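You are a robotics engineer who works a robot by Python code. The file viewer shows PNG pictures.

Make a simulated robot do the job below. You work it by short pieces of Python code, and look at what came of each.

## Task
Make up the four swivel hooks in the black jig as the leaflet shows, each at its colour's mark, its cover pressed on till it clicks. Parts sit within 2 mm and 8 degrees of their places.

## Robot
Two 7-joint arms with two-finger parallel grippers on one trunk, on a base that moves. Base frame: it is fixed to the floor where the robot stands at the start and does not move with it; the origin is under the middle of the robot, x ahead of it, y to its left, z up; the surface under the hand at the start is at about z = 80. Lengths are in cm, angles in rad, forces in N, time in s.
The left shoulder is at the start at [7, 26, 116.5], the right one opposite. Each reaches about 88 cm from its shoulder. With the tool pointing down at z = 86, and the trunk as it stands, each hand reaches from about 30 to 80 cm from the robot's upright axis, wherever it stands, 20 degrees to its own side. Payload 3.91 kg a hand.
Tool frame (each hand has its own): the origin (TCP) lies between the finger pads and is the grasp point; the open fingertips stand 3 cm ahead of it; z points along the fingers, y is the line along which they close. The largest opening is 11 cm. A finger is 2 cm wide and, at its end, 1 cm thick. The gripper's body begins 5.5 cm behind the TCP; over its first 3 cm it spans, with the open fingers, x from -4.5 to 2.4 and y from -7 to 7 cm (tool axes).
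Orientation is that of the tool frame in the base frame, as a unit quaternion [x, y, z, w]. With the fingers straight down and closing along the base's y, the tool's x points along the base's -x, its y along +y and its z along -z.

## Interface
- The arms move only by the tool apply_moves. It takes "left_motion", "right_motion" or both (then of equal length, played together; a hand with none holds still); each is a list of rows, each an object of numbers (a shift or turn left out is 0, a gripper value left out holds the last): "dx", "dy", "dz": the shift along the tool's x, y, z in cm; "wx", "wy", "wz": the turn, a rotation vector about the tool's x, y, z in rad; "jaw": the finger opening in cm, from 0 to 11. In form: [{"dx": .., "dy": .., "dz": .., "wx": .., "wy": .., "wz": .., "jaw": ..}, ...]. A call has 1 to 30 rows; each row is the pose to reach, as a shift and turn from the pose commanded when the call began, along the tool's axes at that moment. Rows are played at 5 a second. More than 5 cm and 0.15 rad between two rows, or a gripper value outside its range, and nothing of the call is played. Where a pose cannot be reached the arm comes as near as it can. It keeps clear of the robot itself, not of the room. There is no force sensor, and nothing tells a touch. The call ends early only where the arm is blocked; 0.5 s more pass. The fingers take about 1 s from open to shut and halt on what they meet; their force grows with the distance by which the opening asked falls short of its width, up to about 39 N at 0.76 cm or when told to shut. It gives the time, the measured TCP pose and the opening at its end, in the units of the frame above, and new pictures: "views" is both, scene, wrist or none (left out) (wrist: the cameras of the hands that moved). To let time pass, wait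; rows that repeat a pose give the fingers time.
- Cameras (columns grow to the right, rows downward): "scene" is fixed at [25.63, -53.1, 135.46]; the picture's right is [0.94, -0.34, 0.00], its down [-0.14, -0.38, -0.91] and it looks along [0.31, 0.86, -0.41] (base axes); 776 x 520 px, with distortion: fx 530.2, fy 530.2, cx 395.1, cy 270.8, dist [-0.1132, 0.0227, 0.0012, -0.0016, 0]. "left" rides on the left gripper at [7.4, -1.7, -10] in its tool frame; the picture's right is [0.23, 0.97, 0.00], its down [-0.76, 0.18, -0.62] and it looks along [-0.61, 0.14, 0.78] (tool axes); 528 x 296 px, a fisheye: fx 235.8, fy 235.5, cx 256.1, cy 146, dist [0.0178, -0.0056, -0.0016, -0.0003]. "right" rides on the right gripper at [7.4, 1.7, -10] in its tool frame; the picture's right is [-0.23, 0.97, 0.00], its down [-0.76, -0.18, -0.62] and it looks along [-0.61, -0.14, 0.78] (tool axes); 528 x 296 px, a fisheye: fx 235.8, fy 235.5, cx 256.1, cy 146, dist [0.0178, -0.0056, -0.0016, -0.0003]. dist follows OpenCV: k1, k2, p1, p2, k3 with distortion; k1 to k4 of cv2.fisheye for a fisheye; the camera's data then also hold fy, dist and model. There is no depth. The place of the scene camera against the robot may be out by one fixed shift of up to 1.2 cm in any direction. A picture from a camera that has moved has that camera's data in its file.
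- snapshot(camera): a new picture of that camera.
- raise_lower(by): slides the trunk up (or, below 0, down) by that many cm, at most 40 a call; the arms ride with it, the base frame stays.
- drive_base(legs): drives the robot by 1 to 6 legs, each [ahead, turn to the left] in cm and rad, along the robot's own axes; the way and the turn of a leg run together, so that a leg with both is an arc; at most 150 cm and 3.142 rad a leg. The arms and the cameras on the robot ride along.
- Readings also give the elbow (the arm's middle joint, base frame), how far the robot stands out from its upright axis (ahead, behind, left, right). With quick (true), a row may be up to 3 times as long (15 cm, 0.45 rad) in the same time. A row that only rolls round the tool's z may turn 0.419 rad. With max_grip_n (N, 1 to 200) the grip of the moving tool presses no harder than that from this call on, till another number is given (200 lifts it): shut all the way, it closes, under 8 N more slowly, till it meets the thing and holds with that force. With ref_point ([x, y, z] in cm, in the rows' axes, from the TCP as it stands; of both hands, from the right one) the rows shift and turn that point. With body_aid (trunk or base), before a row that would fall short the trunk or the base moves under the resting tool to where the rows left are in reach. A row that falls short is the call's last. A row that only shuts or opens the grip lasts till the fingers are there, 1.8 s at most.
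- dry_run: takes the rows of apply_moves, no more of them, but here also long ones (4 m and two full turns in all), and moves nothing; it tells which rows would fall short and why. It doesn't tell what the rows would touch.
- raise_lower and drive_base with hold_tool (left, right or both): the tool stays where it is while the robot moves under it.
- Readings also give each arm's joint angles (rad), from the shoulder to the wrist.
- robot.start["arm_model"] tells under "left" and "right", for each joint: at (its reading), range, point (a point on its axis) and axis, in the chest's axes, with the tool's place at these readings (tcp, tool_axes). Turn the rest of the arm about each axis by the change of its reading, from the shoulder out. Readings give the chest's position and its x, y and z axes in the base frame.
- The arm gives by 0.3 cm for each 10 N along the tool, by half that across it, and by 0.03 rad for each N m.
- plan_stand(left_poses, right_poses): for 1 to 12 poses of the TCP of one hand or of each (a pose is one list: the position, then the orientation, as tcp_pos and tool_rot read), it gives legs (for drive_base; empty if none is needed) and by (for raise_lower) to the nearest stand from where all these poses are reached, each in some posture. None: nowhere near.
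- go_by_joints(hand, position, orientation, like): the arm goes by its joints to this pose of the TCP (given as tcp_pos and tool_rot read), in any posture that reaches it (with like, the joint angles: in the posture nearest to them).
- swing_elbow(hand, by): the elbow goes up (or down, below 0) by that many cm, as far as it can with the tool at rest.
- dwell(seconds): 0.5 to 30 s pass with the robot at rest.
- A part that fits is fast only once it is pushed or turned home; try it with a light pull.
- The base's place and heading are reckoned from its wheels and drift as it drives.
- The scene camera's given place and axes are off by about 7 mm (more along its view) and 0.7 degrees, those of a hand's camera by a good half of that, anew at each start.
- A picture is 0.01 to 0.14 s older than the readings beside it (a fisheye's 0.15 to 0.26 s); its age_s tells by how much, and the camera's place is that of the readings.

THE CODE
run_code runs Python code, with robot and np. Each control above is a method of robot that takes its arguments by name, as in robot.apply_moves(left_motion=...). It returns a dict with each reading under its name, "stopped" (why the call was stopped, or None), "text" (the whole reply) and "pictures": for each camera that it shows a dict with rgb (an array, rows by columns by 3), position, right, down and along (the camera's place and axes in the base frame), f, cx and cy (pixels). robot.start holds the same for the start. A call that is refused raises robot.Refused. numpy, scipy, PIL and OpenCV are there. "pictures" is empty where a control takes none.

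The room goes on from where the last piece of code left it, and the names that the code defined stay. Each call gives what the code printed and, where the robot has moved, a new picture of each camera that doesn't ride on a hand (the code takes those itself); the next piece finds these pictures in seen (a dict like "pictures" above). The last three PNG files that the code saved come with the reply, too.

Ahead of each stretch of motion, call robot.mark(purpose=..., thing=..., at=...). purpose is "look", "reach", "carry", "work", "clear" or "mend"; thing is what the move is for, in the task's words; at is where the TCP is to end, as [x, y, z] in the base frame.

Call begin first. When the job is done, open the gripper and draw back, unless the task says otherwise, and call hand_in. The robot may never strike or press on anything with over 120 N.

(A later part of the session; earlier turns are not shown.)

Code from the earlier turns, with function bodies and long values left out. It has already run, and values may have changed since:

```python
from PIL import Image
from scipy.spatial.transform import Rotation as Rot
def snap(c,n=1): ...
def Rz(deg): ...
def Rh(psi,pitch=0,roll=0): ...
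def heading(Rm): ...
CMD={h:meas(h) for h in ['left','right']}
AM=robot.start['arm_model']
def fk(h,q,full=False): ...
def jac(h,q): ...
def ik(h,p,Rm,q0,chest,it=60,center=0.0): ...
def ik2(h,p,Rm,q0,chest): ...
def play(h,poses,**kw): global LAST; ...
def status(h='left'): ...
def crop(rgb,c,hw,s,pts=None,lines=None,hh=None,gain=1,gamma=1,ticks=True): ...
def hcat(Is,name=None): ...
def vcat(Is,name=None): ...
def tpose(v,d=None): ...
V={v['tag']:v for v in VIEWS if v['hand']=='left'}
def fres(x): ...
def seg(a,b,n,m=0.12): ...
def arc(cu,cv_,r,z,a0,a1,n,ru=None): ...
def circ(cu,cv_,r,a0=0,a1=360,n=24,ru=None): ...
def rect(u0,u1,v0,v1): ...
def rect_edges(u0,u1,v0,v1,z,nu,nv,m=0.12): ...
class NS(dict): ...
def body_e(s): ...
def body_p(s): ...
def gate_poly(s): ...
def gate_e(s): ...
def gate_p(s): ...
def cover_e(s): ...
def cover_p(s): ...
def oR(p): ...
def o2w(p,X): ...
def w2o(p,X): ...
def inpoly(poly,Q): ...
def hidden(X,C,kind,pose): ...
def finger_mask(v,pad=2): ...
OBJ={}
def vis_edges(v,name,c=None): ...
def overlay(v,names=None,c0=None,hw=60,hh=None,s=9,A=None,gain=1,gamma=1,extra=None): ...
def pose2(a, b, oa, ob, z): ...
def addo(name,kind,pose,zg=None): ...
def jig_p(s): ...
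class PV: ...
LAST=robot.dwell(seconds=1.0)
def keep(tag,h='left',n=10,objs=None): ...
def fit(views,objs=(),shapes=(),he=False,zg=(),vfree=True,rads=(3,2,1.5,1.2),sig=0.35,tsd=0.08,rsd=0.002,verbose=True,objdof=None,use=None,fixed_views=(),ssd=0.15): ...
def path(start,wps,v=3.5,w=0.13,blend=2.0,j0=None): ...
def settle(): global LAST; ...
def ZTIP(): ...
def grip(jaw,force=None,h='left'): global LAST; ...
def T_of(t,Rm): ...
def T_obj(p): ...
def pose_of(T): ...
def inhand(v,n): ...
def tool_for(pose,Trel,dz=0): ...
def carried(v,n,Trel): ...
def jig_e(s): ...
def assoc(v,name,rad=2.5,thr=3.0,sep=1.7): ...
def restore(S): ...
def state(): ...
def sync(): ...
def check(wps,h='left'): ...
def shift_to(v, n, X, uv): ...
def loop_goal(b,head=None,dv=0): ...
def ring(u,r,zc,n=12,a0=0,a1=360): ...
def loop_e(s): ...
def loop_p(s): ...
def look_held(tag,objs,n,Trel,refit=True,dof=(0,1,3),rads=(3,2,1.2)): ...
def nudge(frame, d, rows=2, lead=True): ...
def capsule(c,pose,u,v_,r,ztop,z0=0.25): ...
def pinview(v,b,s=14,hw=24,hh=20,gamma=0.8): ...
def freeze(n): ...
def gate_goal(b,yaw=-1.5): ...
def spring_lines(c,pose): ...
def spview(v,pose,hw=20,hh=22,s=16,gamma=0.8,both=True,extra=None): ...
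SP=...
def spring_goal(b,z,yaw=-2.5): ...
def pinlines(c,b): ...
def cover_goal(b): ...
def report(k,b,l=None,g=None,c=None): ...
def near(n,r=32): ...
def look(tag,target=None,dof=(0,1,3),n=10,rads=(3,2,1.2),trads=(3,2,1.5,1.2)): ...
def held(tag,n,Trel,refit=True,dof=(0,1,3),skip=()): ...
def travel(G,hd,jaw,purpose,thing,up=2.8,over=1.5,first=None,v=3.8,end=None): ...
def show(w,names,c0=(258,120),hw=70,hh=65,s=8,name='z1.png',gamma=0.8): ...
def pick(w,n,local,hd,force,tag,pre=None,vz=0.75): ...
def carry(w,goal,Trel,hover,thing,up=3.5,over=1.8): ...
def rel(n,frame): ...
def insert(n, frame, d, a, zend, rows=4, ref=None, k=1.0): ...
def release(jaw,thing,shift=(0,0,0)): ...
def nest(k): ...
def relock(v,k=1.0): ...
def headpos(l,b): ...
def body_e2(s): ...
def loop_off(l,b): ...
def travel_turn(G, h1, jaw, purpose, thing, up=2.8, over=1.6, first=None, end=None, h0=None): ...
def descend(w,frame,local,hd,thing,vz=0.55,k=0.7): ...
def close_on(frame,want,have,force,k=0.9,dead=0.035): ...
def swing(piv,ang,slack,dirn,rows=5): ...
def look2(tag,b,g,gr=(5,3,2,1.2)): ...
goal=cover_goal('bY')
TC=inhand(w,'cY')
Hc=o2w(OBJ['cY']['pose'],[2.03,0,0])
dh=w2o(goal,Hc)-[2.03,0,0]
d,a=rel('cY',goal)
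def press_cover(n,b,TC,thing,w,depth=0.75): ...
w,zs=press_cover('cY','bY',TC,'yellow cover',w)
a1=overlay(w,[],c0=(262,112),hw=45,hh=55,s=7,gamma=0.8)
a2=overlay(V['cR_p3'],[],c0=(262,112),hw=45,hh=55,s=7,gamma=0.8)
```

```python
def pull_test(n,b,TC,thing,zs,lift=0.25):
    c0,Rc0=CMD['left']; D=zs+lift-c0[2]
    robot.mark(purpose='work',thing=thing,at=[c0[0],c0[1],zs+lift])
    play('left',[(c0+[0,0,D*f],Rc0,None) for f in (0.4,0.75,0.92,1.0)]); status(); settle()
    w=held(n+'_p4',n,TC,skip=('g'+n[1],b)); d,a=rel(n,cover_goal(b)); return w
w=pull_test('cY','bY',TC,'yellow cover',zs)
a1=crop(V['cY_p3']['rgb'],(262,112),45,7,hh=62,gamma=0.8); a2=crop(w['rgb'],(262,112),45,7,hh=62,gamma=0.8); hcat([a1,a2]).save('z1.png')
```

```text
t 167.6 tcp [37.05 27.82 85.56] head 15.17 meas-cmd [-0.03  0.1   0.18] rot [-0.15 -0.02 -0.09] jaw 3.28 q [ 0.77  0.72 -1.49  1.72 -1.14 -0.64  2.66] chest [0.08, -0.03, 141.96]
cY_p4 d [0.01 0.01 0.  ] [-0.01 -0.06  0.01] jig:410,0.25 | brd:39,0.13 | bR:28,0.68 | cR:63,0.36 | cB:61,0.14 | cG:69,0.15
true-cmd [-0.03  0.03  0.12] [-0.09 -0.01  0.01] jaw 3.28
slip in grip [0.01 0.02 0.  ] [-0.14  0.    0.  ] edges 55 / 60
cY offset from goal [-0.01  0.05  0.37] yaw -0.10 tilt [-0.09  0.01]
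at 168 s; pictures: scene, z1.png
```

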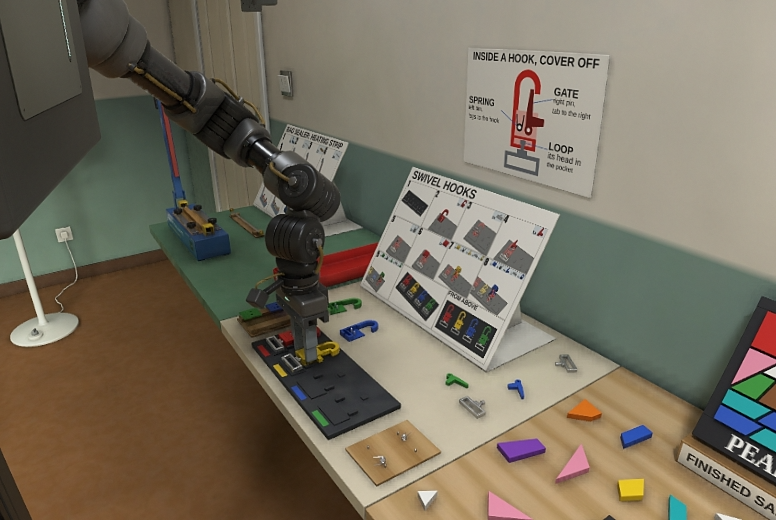

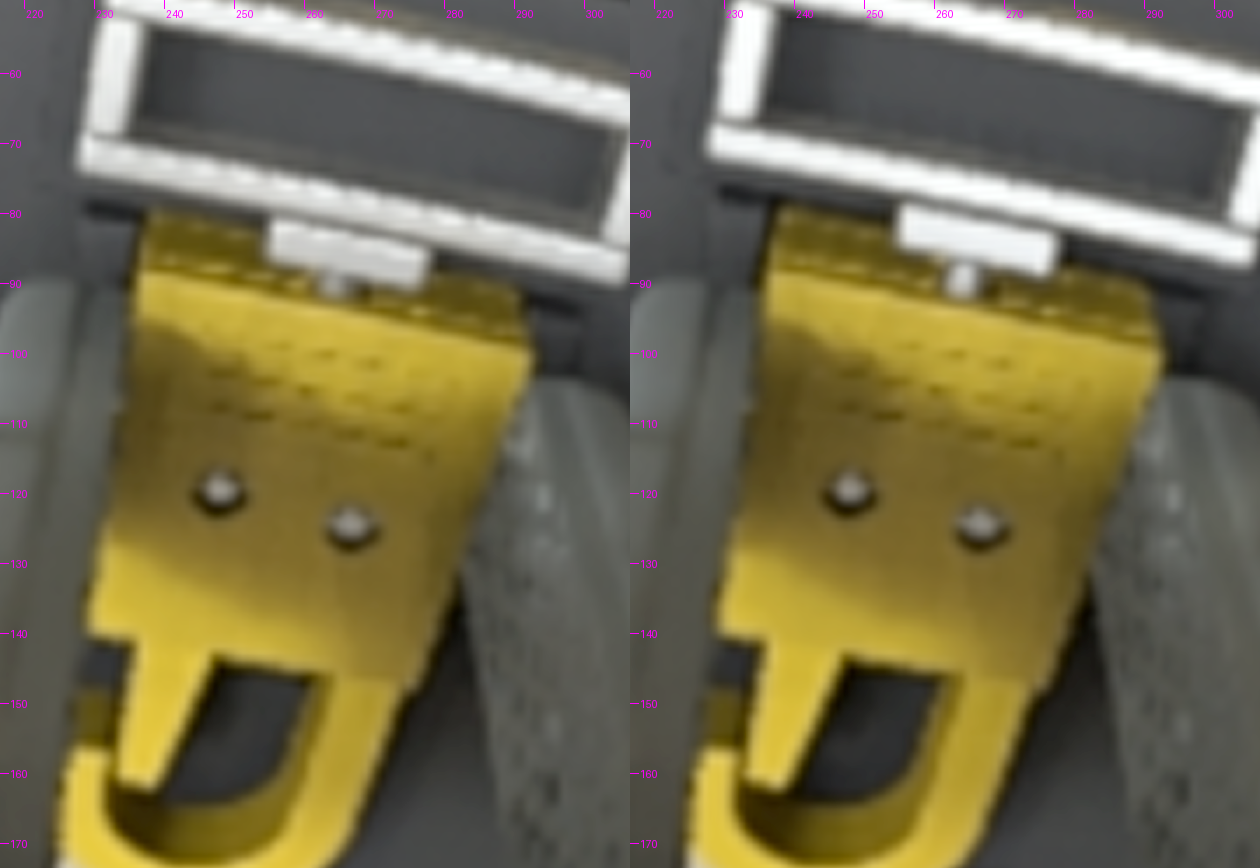

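```python
def set_back(n,b,TC,thing,k):
    goal=cover_goal(b); d=w2o(goal,OBJ[n]['pose'][:3])
    robot.mark(purpose='carry',thing=thing,at=(CMD['left'][0]-[0,0,d[2]]).tolist())
    nudge(goal,[(-d[0]-0.02)*0.7,-d[1]*0.5,-d[2]-0.03],rows=3); settle()
    w=held(n+'_p5',n,TC,skip=('g'+n[1],b)); return w,rel(n,goal)
w,(d,a)=set_back('cY','bY',TC,'yellow hook',1)
if abs(d[2])<0.12:
    release(5.0,'yellow hook')
    OBJ['cY']['pose']=cover_goal('bY').copy(); OBJ['cY']['zg']=OBJ['cR']['zg']
    w=look('Y_done','cY'); p0=cover_goal('bY'); OBJ['bY']['pose'][:2]+=OBJ['cY']['pose'][:2]-p0[:2]
    w=look('Y_done2','bY'); report(1,'bY','l3','gY','cY')
    show(w,['cY','bY'],c0=(262,110),hw=80,hh=75,s=6)
```

```text
t 169.2 tcp [36.84 27.73 85.24] head 15.29 meas-cmd [-0.24  0.04  0.26] rot [ 0.11 -0.22  0.02] jaw 3.28 q [ 0.76  0.72 -1.49  1.71 -1.13 -0.65  2.65] chest [-0.17, -0.02, 141.99]
cY_p5 d [0.11 0.02 0.04] [-0.07 -0.06  0.  ] jig:402,0.23 | brd:40,0.15 | bR:31,0.80 | cR:63,0.25 | cB:63,0.17 | cG:69,0.18
true-cmd [-0.05  0.04  0.32] [ 0.06 -0.28  0.05] jaw 3.28
slip in grip [ 0.11  0.   -0.  ] [0.86 0.   0.  ] edges 59 / 60
cY offset from goal [0.09 0.02 0.16] yaw 0.94 tilt [-0.02 -0.29]
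at 170 s; pictures: scene
```

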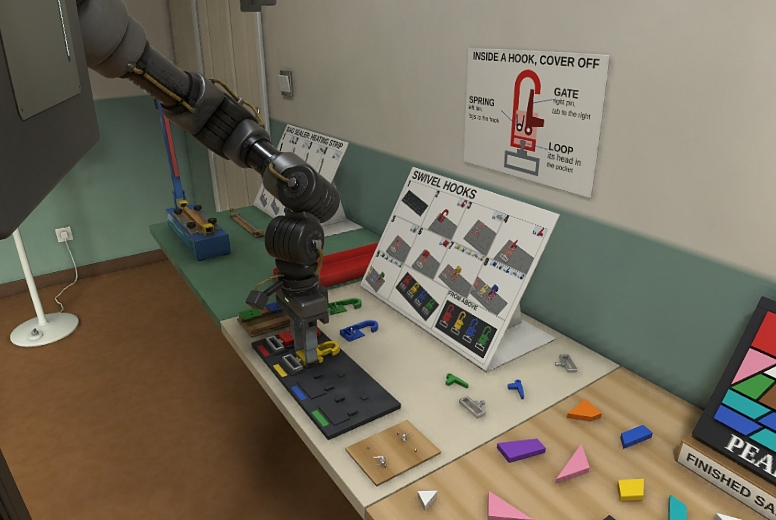

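```python
a1=crop(V['cY_p3']['rgb'],(262,117),45,7,hh=68,gamma=0.6); a2=crop(w['rgb'],(262,117),45,7,hh=68,gamma=0.6); hcat([a1,a2]).save('z1.png')
pb0=OBJ['bY']['pose'].copy(); freeze('bY'); zg0=OBJ['bY']['zg']; print(zg0, OBJ['cY']['zg'],OBJ['cR']['zg'])
OBJ['bY']['pose'][2]+=0.12; OBJ['bY']['zg']=None; OBJ['cY']['zg']=None
w['occ']=[x for x in w['occ'] if not x.startswith('bY')]; w['objs']+=['bY','cY']
fit([w],objs=['bY','cY'],objdof={'bY':[0,1,2,3,4,5],'cY':[0,1,2,3,4,5]},rads=(3,2,1.5,1.2),vfree=False,use=['bY','cY'],verbose=1)
print(w2o(nest(1),OBJ['bY']['pose'][:3]),w2o(nest(1),OBJ['cY']['pose'][:3]))
```

```text
nest None None
cY_p5 d [0.11 0.02 0.04] [-0.07 -0.06  0.  ] bY:118,0.45 | cY:38,0.34
bY [35.814 27.363 81.593 15.123  0.157 -0.8  ] sd [0.05  0.029 0.097 0.199 0.787 0.46 ]
cY [35.969 27.449 82.553 15.824  0.733 -1.578] sd [0.161 0.067 0.323 1.34  1.981 2.046]
[-0.01 -0.01  0.44] [0.17 0.04 1.4 ]
at 170 s; pictures: z1.png
```

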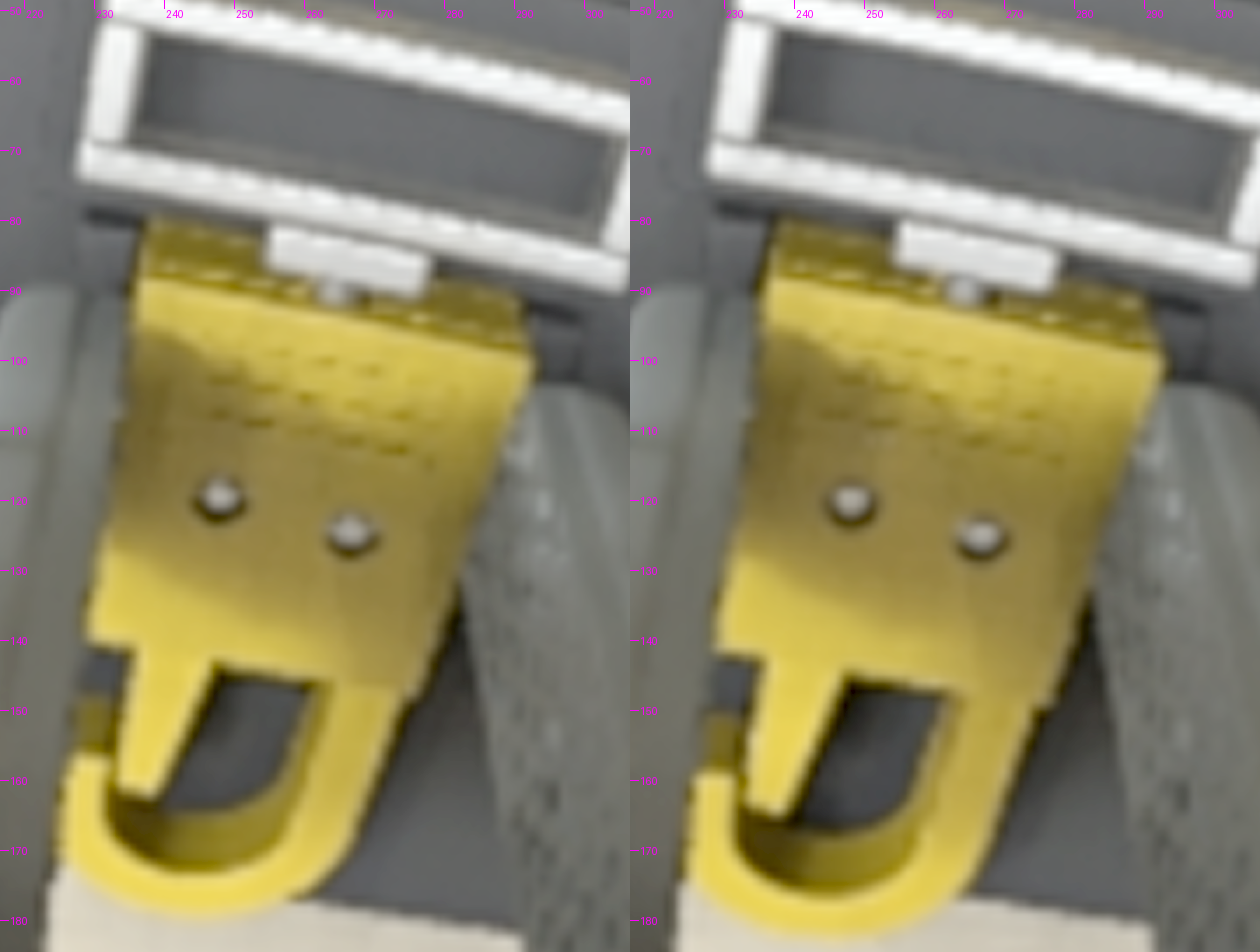

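```python
OBJ['bY']['pose']=pb0.copy(); OBJ['bY']['zg']='nest'
c0,Rc0=CMD['left']; U=Rz(pb0[3])
robot.mark(purpose='mend',thing='yellow hook (seat it in its nest)',at=(c0+U@[-0.12,0,0.1]).tolist())
play('left',[(c0+U@np.array(s),Rc0,None) for s in ([-0.04,0,0.14],[-0.15,0,0.18],[-0.15,0,0.08],[-0.12,0,-0.02])]); status(); settle()
w=held('cY_p6','cY',TC,skip=('gY','bY')); d,a=rel('cY',cover_goal('bY'))
a1=crop(V['cY_p3']['rgb'],(262,117),45,7,hh=68,gamma=0.6); a2=crop(w['rgb'],(262,117),45,7,hh=68,gamma=0.6); hcat([a1,a2]).save('z1.png')
```

```text
t 170.7 tcp [36.84 27.72 85.22] head 15.40 meas-cmd [-0.12  0.06  0.26] rot [ 0.25 -0.43  0.14] jaw 3.28 q [ 0.76  0.72 -1.49  1.71 -1.13 -0.65  2.65] chest [-0.15, -0.03, 141.99]
cY_p6 d [ 0.14 -0.02  0.04] [-0.1  -0.02 -0.09] jig:401,0.21 | brd:41,0.18 | bR:27,0.71 | cR:63,0.30 | cB:62,0.17 | cG:69,0.11
true-cmd [0.06 0.07 0.32] [ 0.05 -0.49  0.03] jaw 3.28
slip in grip [-0.02  0.01  0.  ] [0.73 0.   0.  ] edges 45 / 60
cY offset from goal [-0.05  0.02  0.14] yaw 0.78 tilt [-0.08 -0.48]
at 171 s; pictures: scene, z1.png
```

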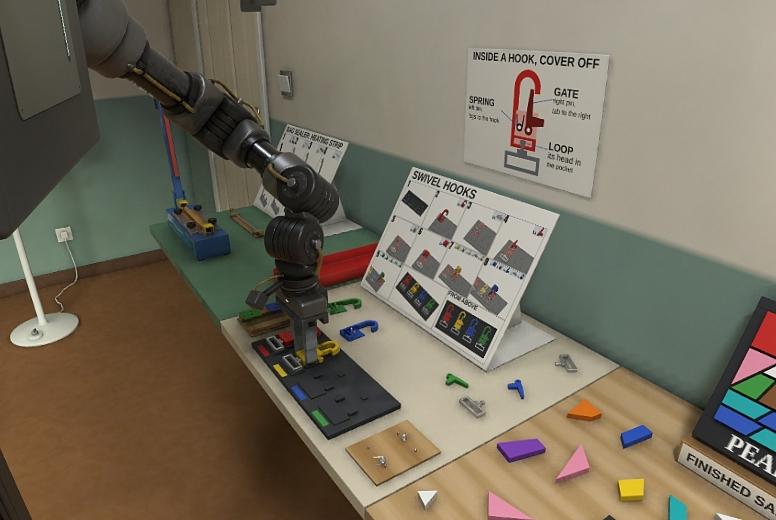

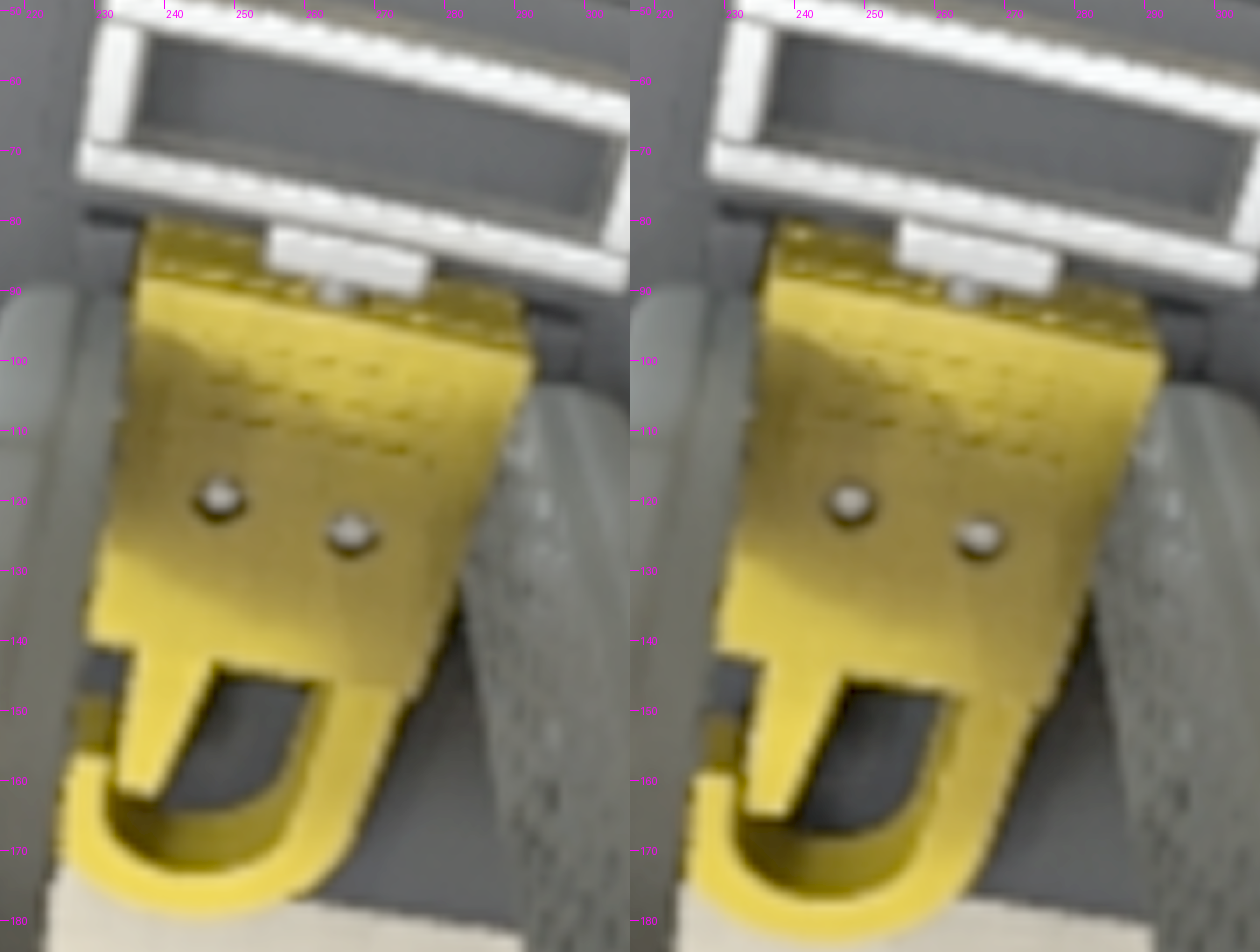

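```python
c0,Rc0=CMD['left']
robot.mark(purpose='mend',thing='yellow hook (seat it in its nest)',at=(c0+U@[-0.06,0,0.1]).tolist())
play('left',[(c0+U@np.array(s),Rc0,None) for s in ([-0.03,0,0.2],[-0.07,0,0.33],[-0.08,0,0.31],[-0.07,0,0.16],[-0.05,0,0.0])]); status(); settle()
w=held('cY_p7','cY',TC,skip=('gY','bY')); d,a=rel('cY',cover_goal('bY'))
a1=crop(V['cY_p3']['rgb'],(262,117),45,7,hh=68,gamma=0.6); a2=crop(w['rgb'],(262,117),45,7,hh=68,gamma=0.6); hcat([a1,a2]).save('z1.png')
```

```text
t 172.5 tcp [36.77 27.8  85.25] head 15.29 meas-cmd [-0.15  0.15  0.29] rot [0.06 0.12 0.02] jaw 3.28 q [ 0.76  0.72 -1.49  1.71 -1.13 -0.64  2.65] chest [-0.15, -0.02, 142.0]
cY_p7 d [ 0.11 -0.   -0.07] [-0.09 -0.02  0.02] jig:405,0.24 | brd:41,0.19 | bR:28,0.80 | cR:62,0.31 | cB:62,0.15 | cG:69,0.11
true-cmd [-0.    0.08  0.25] [-0.1   0.1   0.06] jaw 3.28
slip in grip [-0.02 -0.   -0.  ] [0.87 0.   0.  ] edges 44 / 60
cY offset from goal [-0.18  0.04  0.09] yaw 0.95 tilt [-0.07  0.12]
at 173 s; pictures: scene, z1.png
```

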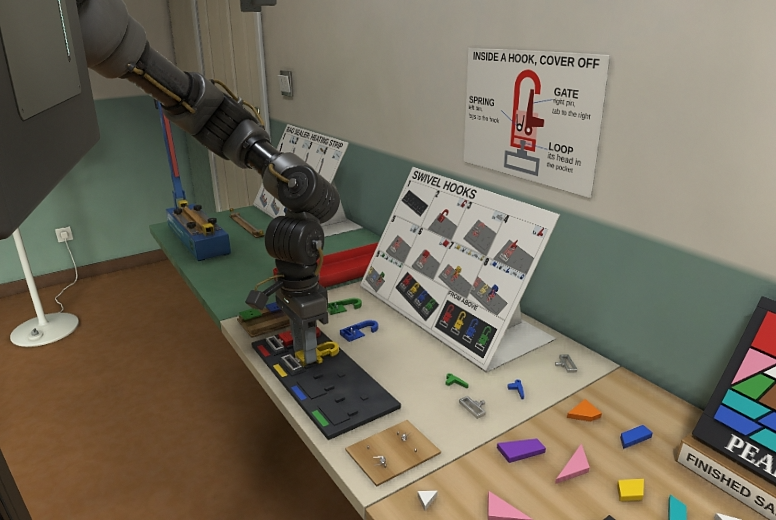

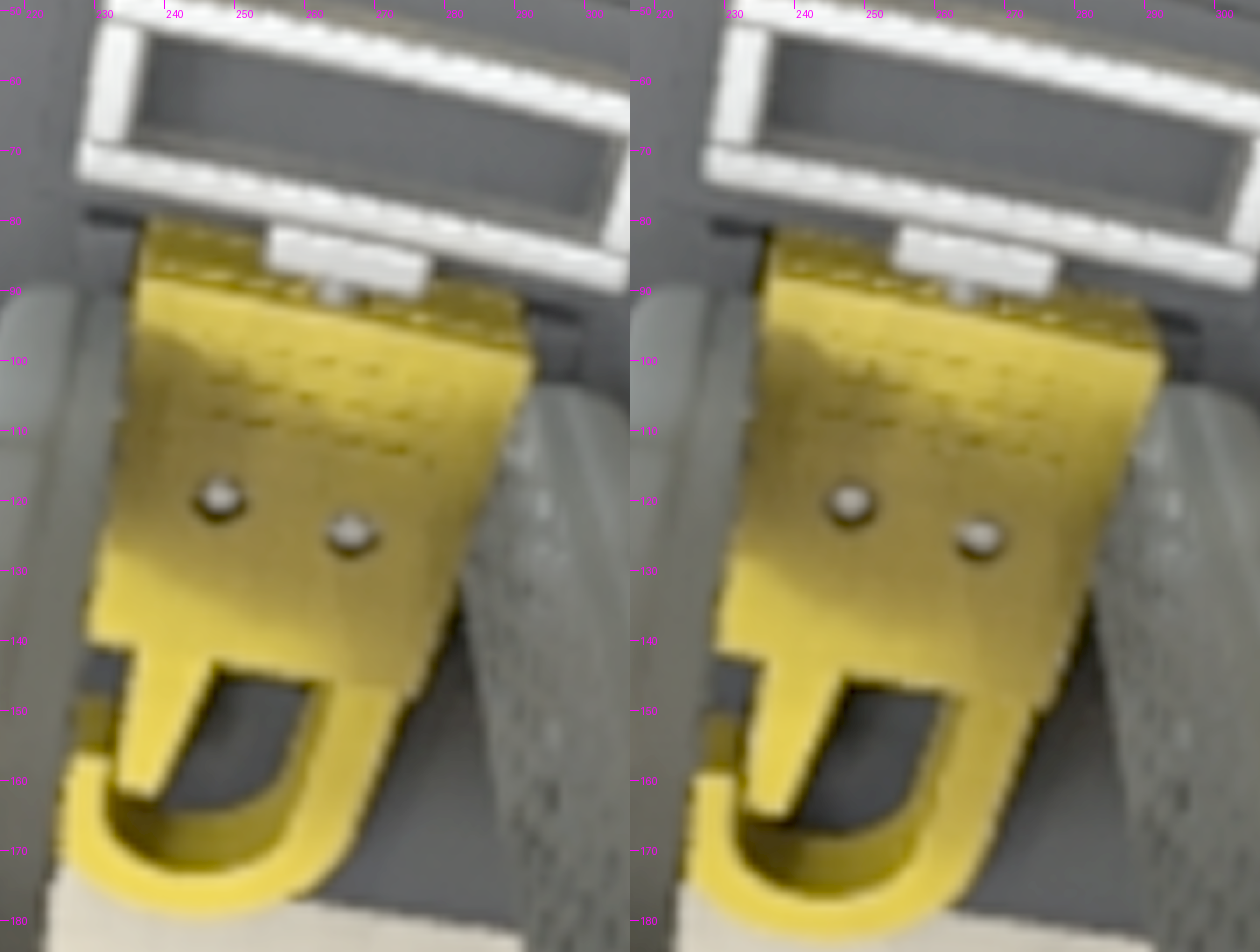

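```python
release(5.0,'yellow hook')
OBJ['bY']['pose']=nest(1).copy(); OBJ['bY']['pose'][:3]=o2w(nest(1),[-0.05,0,0])
OBJ['cY']['pose']=cover_goal('bY').copy()
w=look2('Y_done','cY','bY',gr=(3,2,1.5,1.2)); report(1,'bY','l3','gY','cY')
show(w,['cY','bY'],c0=(262,115),hw=70,hh=75,s=7)
```

```text
t 173.5 tcp [36.92 27.8  84.97] head 15.29 meas-cmd [0.   0.15 0.01] rot [0.05 0.24 0.02] jaw 4.98 q [ 0.76  0.72 -1.49  1.7  -1.12 -0.64  2.64] chest [-0.01, 0.04, 142.04]
Y_done d [ 0.   -0.07 -0.03] [-0.02 -0.03  0.01] jig:408,0.22 | brd:41,0.18 | bR:17,0.96 | cR:49,0.22 | gY:20,1.04 | cB:63,0.19 | cG:69,0.11
cY edges 73 / 80
bY edges 67 / 74
body in nest [-0.04  0.03  0.  ] -0.1
loop head [ 0.65 -0.1   0.25] 0.3
gate [ 2.02 -0.62  0.3 ] -1.1
cover [0.   0.02 1.37] 0.1
at 174 s; pictures: scene, z1.png
```

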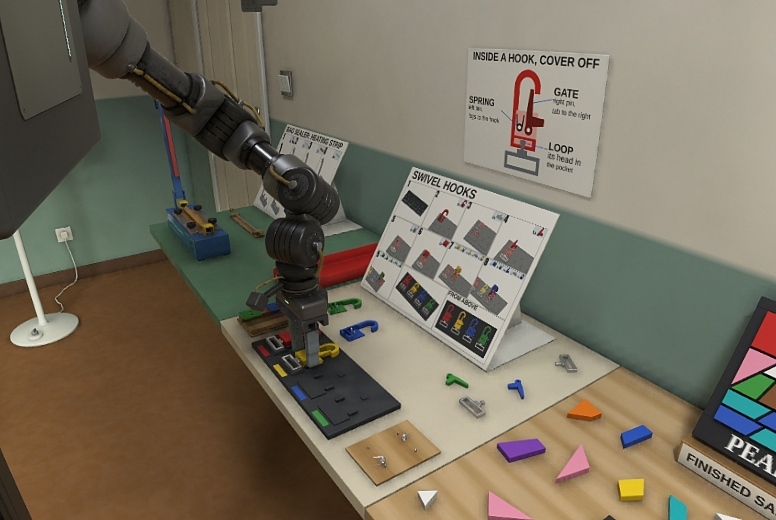

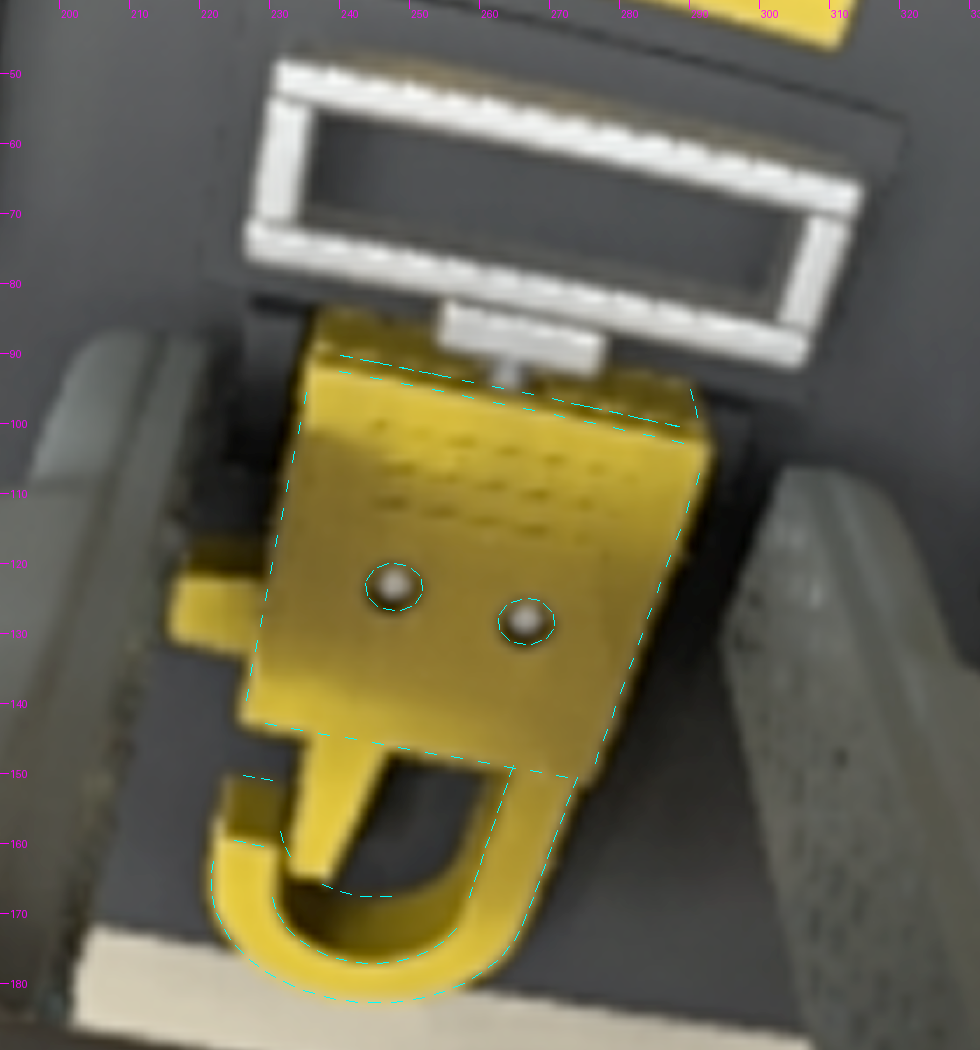

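```python
import types
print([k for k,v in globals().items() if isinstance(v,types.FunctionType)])
for t in ['bodyR_p1','bodyR_p2','bodyR_r','bY_p1','bY_p2','bY_p3','bY_p4','bY_r']:
    v=V[t]; k=0 if 'R' in t else 1
    n=[x for x in v['objs']+v.get('occ',[]) if x.startswith('bR' if k==0 else 'bY')]
    print(t,[(x,w2o(nest(k),OBJ[x]['pose'][:3])) for x in n], w2o(nest(k),tpose(v)[0]))
print(LAST['text'] if 'text' in LAST else LAST.keys())
```

```text
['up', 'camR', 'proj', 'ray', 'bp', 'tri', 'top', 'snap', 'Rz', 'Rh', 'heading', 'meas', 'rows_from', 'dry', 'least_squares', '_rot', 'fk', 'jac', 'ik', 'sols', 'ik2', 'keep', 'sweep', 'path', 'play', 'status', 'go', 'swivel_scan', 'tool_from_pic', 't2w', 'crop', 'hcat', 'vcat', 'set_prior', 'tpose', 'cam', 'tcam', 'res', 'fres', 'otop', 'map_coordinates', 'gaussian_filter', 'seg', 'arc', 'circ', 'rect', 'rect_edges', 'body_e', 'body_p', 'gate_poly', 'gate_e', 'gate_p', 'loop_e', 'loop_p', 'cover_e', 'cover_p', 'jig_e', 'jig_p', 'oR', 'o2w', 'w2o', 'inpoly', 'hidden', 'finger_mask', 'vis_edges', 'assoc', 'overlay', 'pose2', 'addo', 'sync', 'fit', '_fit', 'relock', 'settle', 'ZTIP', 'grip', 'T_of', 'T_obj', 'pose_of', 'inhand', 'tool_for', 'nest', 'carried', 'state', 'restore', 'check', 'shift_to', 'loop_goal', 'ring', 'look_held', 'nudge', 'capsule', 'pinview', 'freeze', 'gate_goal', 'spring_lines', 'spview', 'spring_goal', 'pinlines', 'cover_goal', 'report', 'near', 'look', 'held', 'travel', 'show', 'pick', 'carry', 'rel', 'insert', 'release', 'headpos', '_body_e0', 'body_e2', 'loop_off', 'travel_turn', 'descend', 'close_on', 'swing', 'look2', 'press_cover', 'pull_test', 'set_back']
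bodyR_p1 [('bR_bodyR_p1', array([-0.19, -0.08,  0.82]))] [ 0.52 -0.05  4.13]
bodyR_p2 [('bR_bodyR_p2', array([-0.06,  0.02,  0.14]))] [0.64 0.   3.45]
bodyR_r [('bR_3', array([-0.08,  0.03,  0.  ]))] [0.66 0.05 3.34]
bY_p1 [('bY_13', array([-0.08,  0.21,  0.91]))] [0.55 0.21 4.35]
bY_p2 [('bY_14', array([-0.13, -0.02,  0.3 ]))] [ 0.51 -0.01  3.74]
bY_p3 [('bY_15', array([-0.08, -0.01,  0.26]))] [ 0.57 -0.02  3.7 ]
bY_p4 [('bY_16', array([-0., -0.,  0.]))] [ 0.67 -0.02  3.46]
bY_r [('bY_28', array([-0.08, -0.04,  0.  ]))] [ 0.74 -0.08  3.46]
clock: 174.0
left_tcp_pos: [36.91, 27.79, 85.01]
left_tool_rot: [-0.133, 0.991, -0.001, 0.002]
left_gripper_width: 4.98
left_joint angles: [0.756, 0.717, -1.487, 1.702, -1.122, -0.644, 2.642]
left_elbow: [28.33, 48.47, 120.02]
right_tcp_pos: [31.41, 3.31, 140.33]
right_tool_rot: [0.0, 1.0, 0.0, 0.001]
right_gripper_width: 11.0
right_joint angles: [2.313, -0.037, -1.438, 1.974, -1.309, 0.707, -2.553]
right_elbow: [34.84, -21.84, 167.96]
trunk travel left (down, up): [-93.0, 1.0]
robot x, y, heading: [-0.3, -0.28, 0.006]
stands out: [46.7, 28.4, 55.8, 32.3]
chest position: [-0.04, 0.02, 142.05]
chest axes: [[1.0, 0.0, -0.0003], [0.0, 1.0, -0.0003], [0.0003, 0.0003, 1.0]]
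at 174 s; pictures: none, as the robot has not moved
```

```python
qn=np.array(LAST['left_joint angles'])
Z=ZTIP(); zt=80.21
T={}
T['bB']=(o2w(OBJ['bB']['pose'],[0.65,0,0.53+Z]),18.2)
T['bG']=(o2w(OBJ['bG']['pose'],[0.65,0,0.53+Z]),7.2)
for k in (2,3):
    T[f'n{k}']=(o2w(nest(k),[0.65,0,0.53+Z]),15.3); T[f'n{k}g']=(o2w(nest(k),[4.5,-0.6,0.5+Z]),14)
    T[f'n{k}l']=(o2w(nest(k),[-1.5,0,0.4+Z]),15.3)
T['n3lr']=(o2w(nest(3),[-1.5,0,0.4+Z]),-164.7)
T['l2']=(o2w(OBJ['l2']['pose'],[0,0,0.15+Z]),11.7)
T['gB']=(o2w(OBJ['gB']['pose'],[2.5,0,0.2+Z]),-107); T['gBu']=(T['gB'][0]+[0,0,4],-107)
T['gG']=(o2w(OBJ['gG']['pose'],[2.5,0,0.2+Z]),-64)
T['l4']=(np.array([81,11,zt+0.15+Z]),-20); T['l4u']=(np.array([81,11,zt+4+Z]),-20)
T['S2']=(o2w(SP['S2'],[0.65,0,0.33+Z]),38); T['S4']=(o2w(SP['S4'],[0.65,0,0.33+Z]),-215)
T['cB']=(o2w(OBJ['cB']['pose'],[1.3,0,-0.27+Z]),15.3); T['cG']=(o2w(OBJ['cG']['pose'],[1.3,0,-0.27+Z]),15.3)
def evalstand(x,y,th,z):
    out={}; Q=Rz(-th)
    for n,(p,h) in T.items():
        pl=Q@(p-[x,y,0]); q0=qn.copy(); q0[6]+=np.radians(h-th-15)
        q0[6]=np.clip(q0[6],-2.9,2.9)
        q,e,mg,el=ik2('left',pl,Rh(h-th),q0,np.array([0,0,z]))
        m=AM['left']; j=np.argmin(np.minimum(q-m['lo'],m['hi']-q))
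        out[n]=(e,mg,j+1,q,el)
    return out
for st in [(0,0,0,142),(0,0,0,130),(0,0,0,120),(0,0,0,110),(8,0,0,135),(8,0,0,128),(12,0,0,138),(12,0,0,132),(16,0,0,140)]:
    o=evalstand(*st); print(st,' '.join(f"{n}:{'X%.1f'%e if e>0.05 else '%.2f/j%d'%(mg,j)}" for n,(e,mg,j,q,el) in o.items()))
```

```text
(0, 0, 0, 142) bB:0.41/j5 bG:0.51/j5 n2:0.22/j7 n2g:0.29/j5 n2l:0.17/j7 n3:0.15/j7 n3g:0.25/j5 n3l:0.09/j7 n3lr:0.36/j5 l2:0.20/j2 gB:X22.0 gBu:X21.6 gG:X5.2 l4:X25.1 l4u:X23.9 S2:0.24/j5 S4:0.31/j5 cB:0.63/j5 cG:0.73/j5
(0, 0, 0, 130) bB:0.29/j7 bG:0.35/j5 n2:X4.5 n2g:X1.3 n2l:X6.2 n3:X5.8 n3g:X2.3 n3l:X7.5 n3lr:0.35/j5 l2:0.20/j5 gB:X20.3 gBu:X17.3 gG:0.29/j5 l4:X22.6 l4u:X21.5 S2:X10.1 S4:0.33/j5 cB:0.39/j5 cG:0.45/j5
(0, 0, 0, 120) bB:0.09/j7 bG:0.27/j5 n2:X10.1 n2g:X6.4 n2l:X12.1 n3:X11.3 n3g:X7.5 n3l:X13.1 n3lr:0.36/j4 l2:0.17/j7 gB:X10.0 gBu:X6.7 gG:0.32/j5 l4:X21.2 l4u:X20.2 S2:X15.5 S4:0.35/j2 cB:0.17/j5 cG:0.16/j5
(0, 0, 0, 110) bB:X0.2 bG:0.19/j5 n2:X12.4 n2g:X9.0 n2l:X15.6 n3:X13.9 n3g:X10.1 n3l:X15.7 n3lr:0.23/j4 l2:0.04/j7 gB:X4.0 gBu:X3.9 gG:0.33/j5 l4:X20.5 l4u:X19.7 S2:X18.7 S4:0.36/j2 cB:X0.1 cG:X4.6
(8, 0, 0, 135) bB:0.31/j7 bG:0.45/j5 n2:X5.7 n2g:X2.5 n2l:X7.4 n3:X7.6 n3g:X4.2 n3l:X9.3 n3lr:0.33/j5 l2:0.21/j5 gB:0.11/j3 gBu:0.24/j2 gG:0.34/j5 l4:X20.7 l4u:X20.2 S2:X0.3 S4:0.31/j5 cB:0.57/j4 cG:0.45/j4
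(8, 0, 0, 128) bB:0.10/j7 bG:0.34/j5 n2:X12.6 n2g:X8.4 n2l:X14.4 n3:X13.9 n3g:X9.9 n3l:X16.0 n3lr:0.30/j4 l2:0.03/j7 gB:0.25/j5 gBu:0.28/j5 gG:0.35/j5 l4:X20.0 l4u:X19.7 S2:X17.5 S4:0.30/j2 cB:0.39/j4 cG:0.26/j4
(12, 0, 0, 138) bB:0.38/j7 bG:0.55/j5 n2:X4.5 n2g:X1.6 n2l:X6.1 n3:X7.1 n3g:X3.8 n3l:X8.6 n3lr:0.31/j5 l2:0.21/j5 gB:0.28/j2 gBu:0.28/j5 gG:0.35/j5 l4:X20.7 l4u:X20.0 S2:0.00/j5 S4:0.29/j5 cB:0.59/j4 cG:0.49/j4
(12, 0, 0, 132) bB:0.16/j7 bG:0.43/j5 n2:X12.6 n2g:X8.2 n2l:X14.9 n3:X14.3 n3g:X10.1 n3l:X16.4 n3lr:0.30/j5 l2:0.00/j7 gB:0.29/j5 gBu:0.31/j5 gG:0.36/j5 l4:X19.1 l4u:X14.2 S2:X17.4 S4:0.28/j2 cB:0.42/j4 cG:0.32/j4
(16, 0, 0, 140) bB:0.44/j7 bG:0.66/j5 n2:X3.4 n2g:X1.0 n2l:X4.7 n3:X6.8 n3g:X3.8 n3l:X8.2 n3lr:0.30/j5 l2:0.21/j5 gB:0.34/j5 gBu:0.31/j5 gG:0.36/j5 l4:X19.4 l4u:X13.2 S2:0.28/j6 S4:0.27/j5 cB:0.60/j4 cG:0.52/j4
at 174 s; pictures: none, as the robot has not moved
```

```python
def best_margin(p,h,ch,qs,wrap=False,n=45,step=0.07):
    m=AM['left']; lo,hi=m['lo'].copy(),m['hi'].copy(); m['lo']=lo-4; m['hi']=hi+4
    try:
        q=np.array(qs,float); p0,R0=fk('left',q); h0=heading(R0); 
        for f in np.linspace(0,1,9)[1:]:
            q,e,_,el=ik('left',(p0+ch)*(1-f)+p*f,Rh(h0+(h-h0)*f),q,ch,it=25)
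        if e>0.05: return None
        best=None; qst=q.copy()
        for sgn in (1,-1):
            q=qst.copy(); prev=None
            for i in range(n):
                mg=np.minimum(q-lo,hi-q); 
                if best is None or mg.min()>best[0]: best=(mg.min(),int(mg.argmin())+1,q.copy(),el)
                nv=np.linalg.svd(jac('left',q)[2])[2][-1]
                if prev is None: nv=nv*np.sign(nv[2])*sgn
                elif nv@prev<0: nv=-nv
                prev=nv; q,e,_,el=ik('left',p,Rh(h),q+step*nv,ch,it=6)
                if e>0.3: break
        return best
    finally: m['lo'],m['hi']=lo,hi
import time; t0=time.time()
keys=['bB','n2','n2l','n3','n3l','n3lr','l2','gB','gG','l4','l4u','S2','S4','cB','cG']
for st in [(0,0,0,142),(0,0,0,118),(8,0,0,142),(14,0,0,142),(20,0,0,142),(24,0,0,142),(14,0,0,125)]:
    x,y,th,z=st; s=''
    for n in keys:
        p,h=T[n]; b=best_margin(Rz(-th)@(p-[x,y,0]),h-th,np.array([0,0,z]),qn)
        s+=f" {n}:"+('X' if b is None else '%.2f/j%d'%b[:2])
    print(st,s)
print(time.time()-t0)
```

```text
(0, 0, 0, 142)  bB:0.54/j5 n2:0.23/j7 n2l:0.20/j7 n3:0.29/j5 n3l:0.13/j5 n3lr:0.50/j3 l2:0.20/j2 gB:X gG:-0.18/j3 l4:X l4u:X S2:0.34/j2 S4:0.36/j2 cB:0.76/j5 cG:0.80/j4
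(0, 0, 0, 118)  bB:0.09/j7 n2:-0.54/j7 n2l:-0.61/j7 n3:-0.58/j7 n3l:-0.68/j7 n3lr:0.33/j4 l2:0.16/j7 gB:-0.24/j3 gG:0.40/j5 l4:X l4u:X S2:-0.70/j7 S4:0.34/j2 cB:0.25/j5 cG:0.19/j3
(8, 0, 0, 142)  bB:0.51/j7 n2:0.11/j7 n2l:0.07/j7 n3:0.01/j5 n3l:-0.04/j7 n3lr:0.46/j3 l2:0.40/j5 gB:X gG:0.52/j2 l4:X l4u:X S2:0.32/j2 S4:0.36/j2 cB:0.79/j4 cG:0.68/j5
(14, 0, 0, 142)  bB:0.50/j5 n2:0.02/j5 n2l:-0.02/j7 n3:-0.13/j7 n3l:-0.19/j5 n3lr:0.40/j5 l2:0.37/j2 gB:0.33/j2 gG:0.54/j5 l4:X l4u:X S2:0.34/j2 S4:0.33/j2 cB:0.71/j4 cG:0.61/j4
(20, 0, 0, 142)  bB:0.54/j5 n2:-0.05/j7 n2l:-0.08/j7 n3:-0.32/j7 n3l:-0.40/j7 n3lr:0.34/j5 l2:0.35/j2 gB:0.44/j2 gG:0.52/j3 l4:-0.46/j3 l4u:0.14/j3 S2:-0.42/j7 S4:0.28/j5 cB:0.64/j4 cG:0.58/j4
(24, 0, 0, 142)  bB:0.56/j4 n2:-0.06/j5 n2l:0.41/j4 n3:-0.48/j7 n3l:-0.59/j7 n3lr:0.27/j3 l2:0.36/j2 gB:0.48/j2 gG:0.51/j3 l4:0.38/j2 l4u:0.41/j2 S2:-0.62/j7 S4:0.25/j2 cB:0.61/j4 cG:0.58/j4
(14, 0, 0, 125)  bB:-0.08/j7 n2:-0.67/j3 n2l:-0.70/j7 n3:-0.97/j7 n3l:-1.03/j7 n3lr:0.09/j4 l2:-0.17/j7 gB:0.43/j5 gG:0.42/j5 l4:0.06/j3 l4u:0.23/j3 S2:-1.18/j7 S4:0.22/j2 cB:0.22/j4 cG:0.12/j4
32.854294538497925
at 174 s; pictures: none, as the robot has not moved
```

```python
r=snap('right',6); print(r['position'],r['along'])
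a=Image.fromarray(r['rgb']).resize((1056,592),Image.LANCZOS); b=Image.fromarray(V['l3_p1']['rgb']).resize((1056,592),Image.LANCZOS)
vcat([a,b]).save('z1.png')
Image.fromarray(robot.start['pictures']['scene']['rgb']).save('z2.png')
print(robot.start['text'][:1500])
for nm,ps in [('l4',[T['l4']]),('l4+gB+n2lr',[T['l4'],T['gB'],(o2w(nest(2),[-1.5,0,0.4+Z]),-164.7)]),('gB',[T['gB']])]:
    print(nm,robot.plan_stand(left_poses=[[*map(float,p),*map(float,Rot.from_matrix(Rh(h)).as_quat())] for p,h in ps])['text'])
```

```text
[ 24.18   5.12 150.38] [ 0.61 -0.14 -0.78]
clock: 0.0
left_tcp_pos: [36.51, 49.19, 110.19]
left_tool_rot: [-0.001, 1.0, 0.0, -0.001]
left_gripper_width: 11.0
left_joint angles: [-0.113, 2.234, 0.206, 2.079, -1.26, 0.592, 2.285]
left_elbow: [12.6, 55.75, 139.72]
right_tcp_pos: [31.55, 3.29, 114.92]
right_tool_rot: [-0.001, 1.0, 0.0, 0.001]
right_gripper_width: 11.0
right_joint angles: [2.313, -0.037, -1.438, 1.974, -1.307, 0.707, -2.552]
right_elbow: [34.56, -21.83, 142.26]
trunk travel left (down, up): [-67.5, 26.5]
robot x, y, heading: [-0.3, -0.28, 0.006]
stands out: [42.7, 28.4, 63.9, 32.3]
chest position: [0.07, 0.08, 116.55]
chest axes: [[1.0, 0.0, -0.0001], [0.0, 1.0, -0.0002], [0.0001, 0.0002, 1.0]]
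l4 legs: [[30.0, 0.0]]
by: -10.0
l4+gB+n2lr legs: [[30.0, 0.0]]
by: -10.0
gB legs: [[15.0, 0.0]]
by: -20.0
at 174 s; pictures: scene, z1.png, z2.png
```

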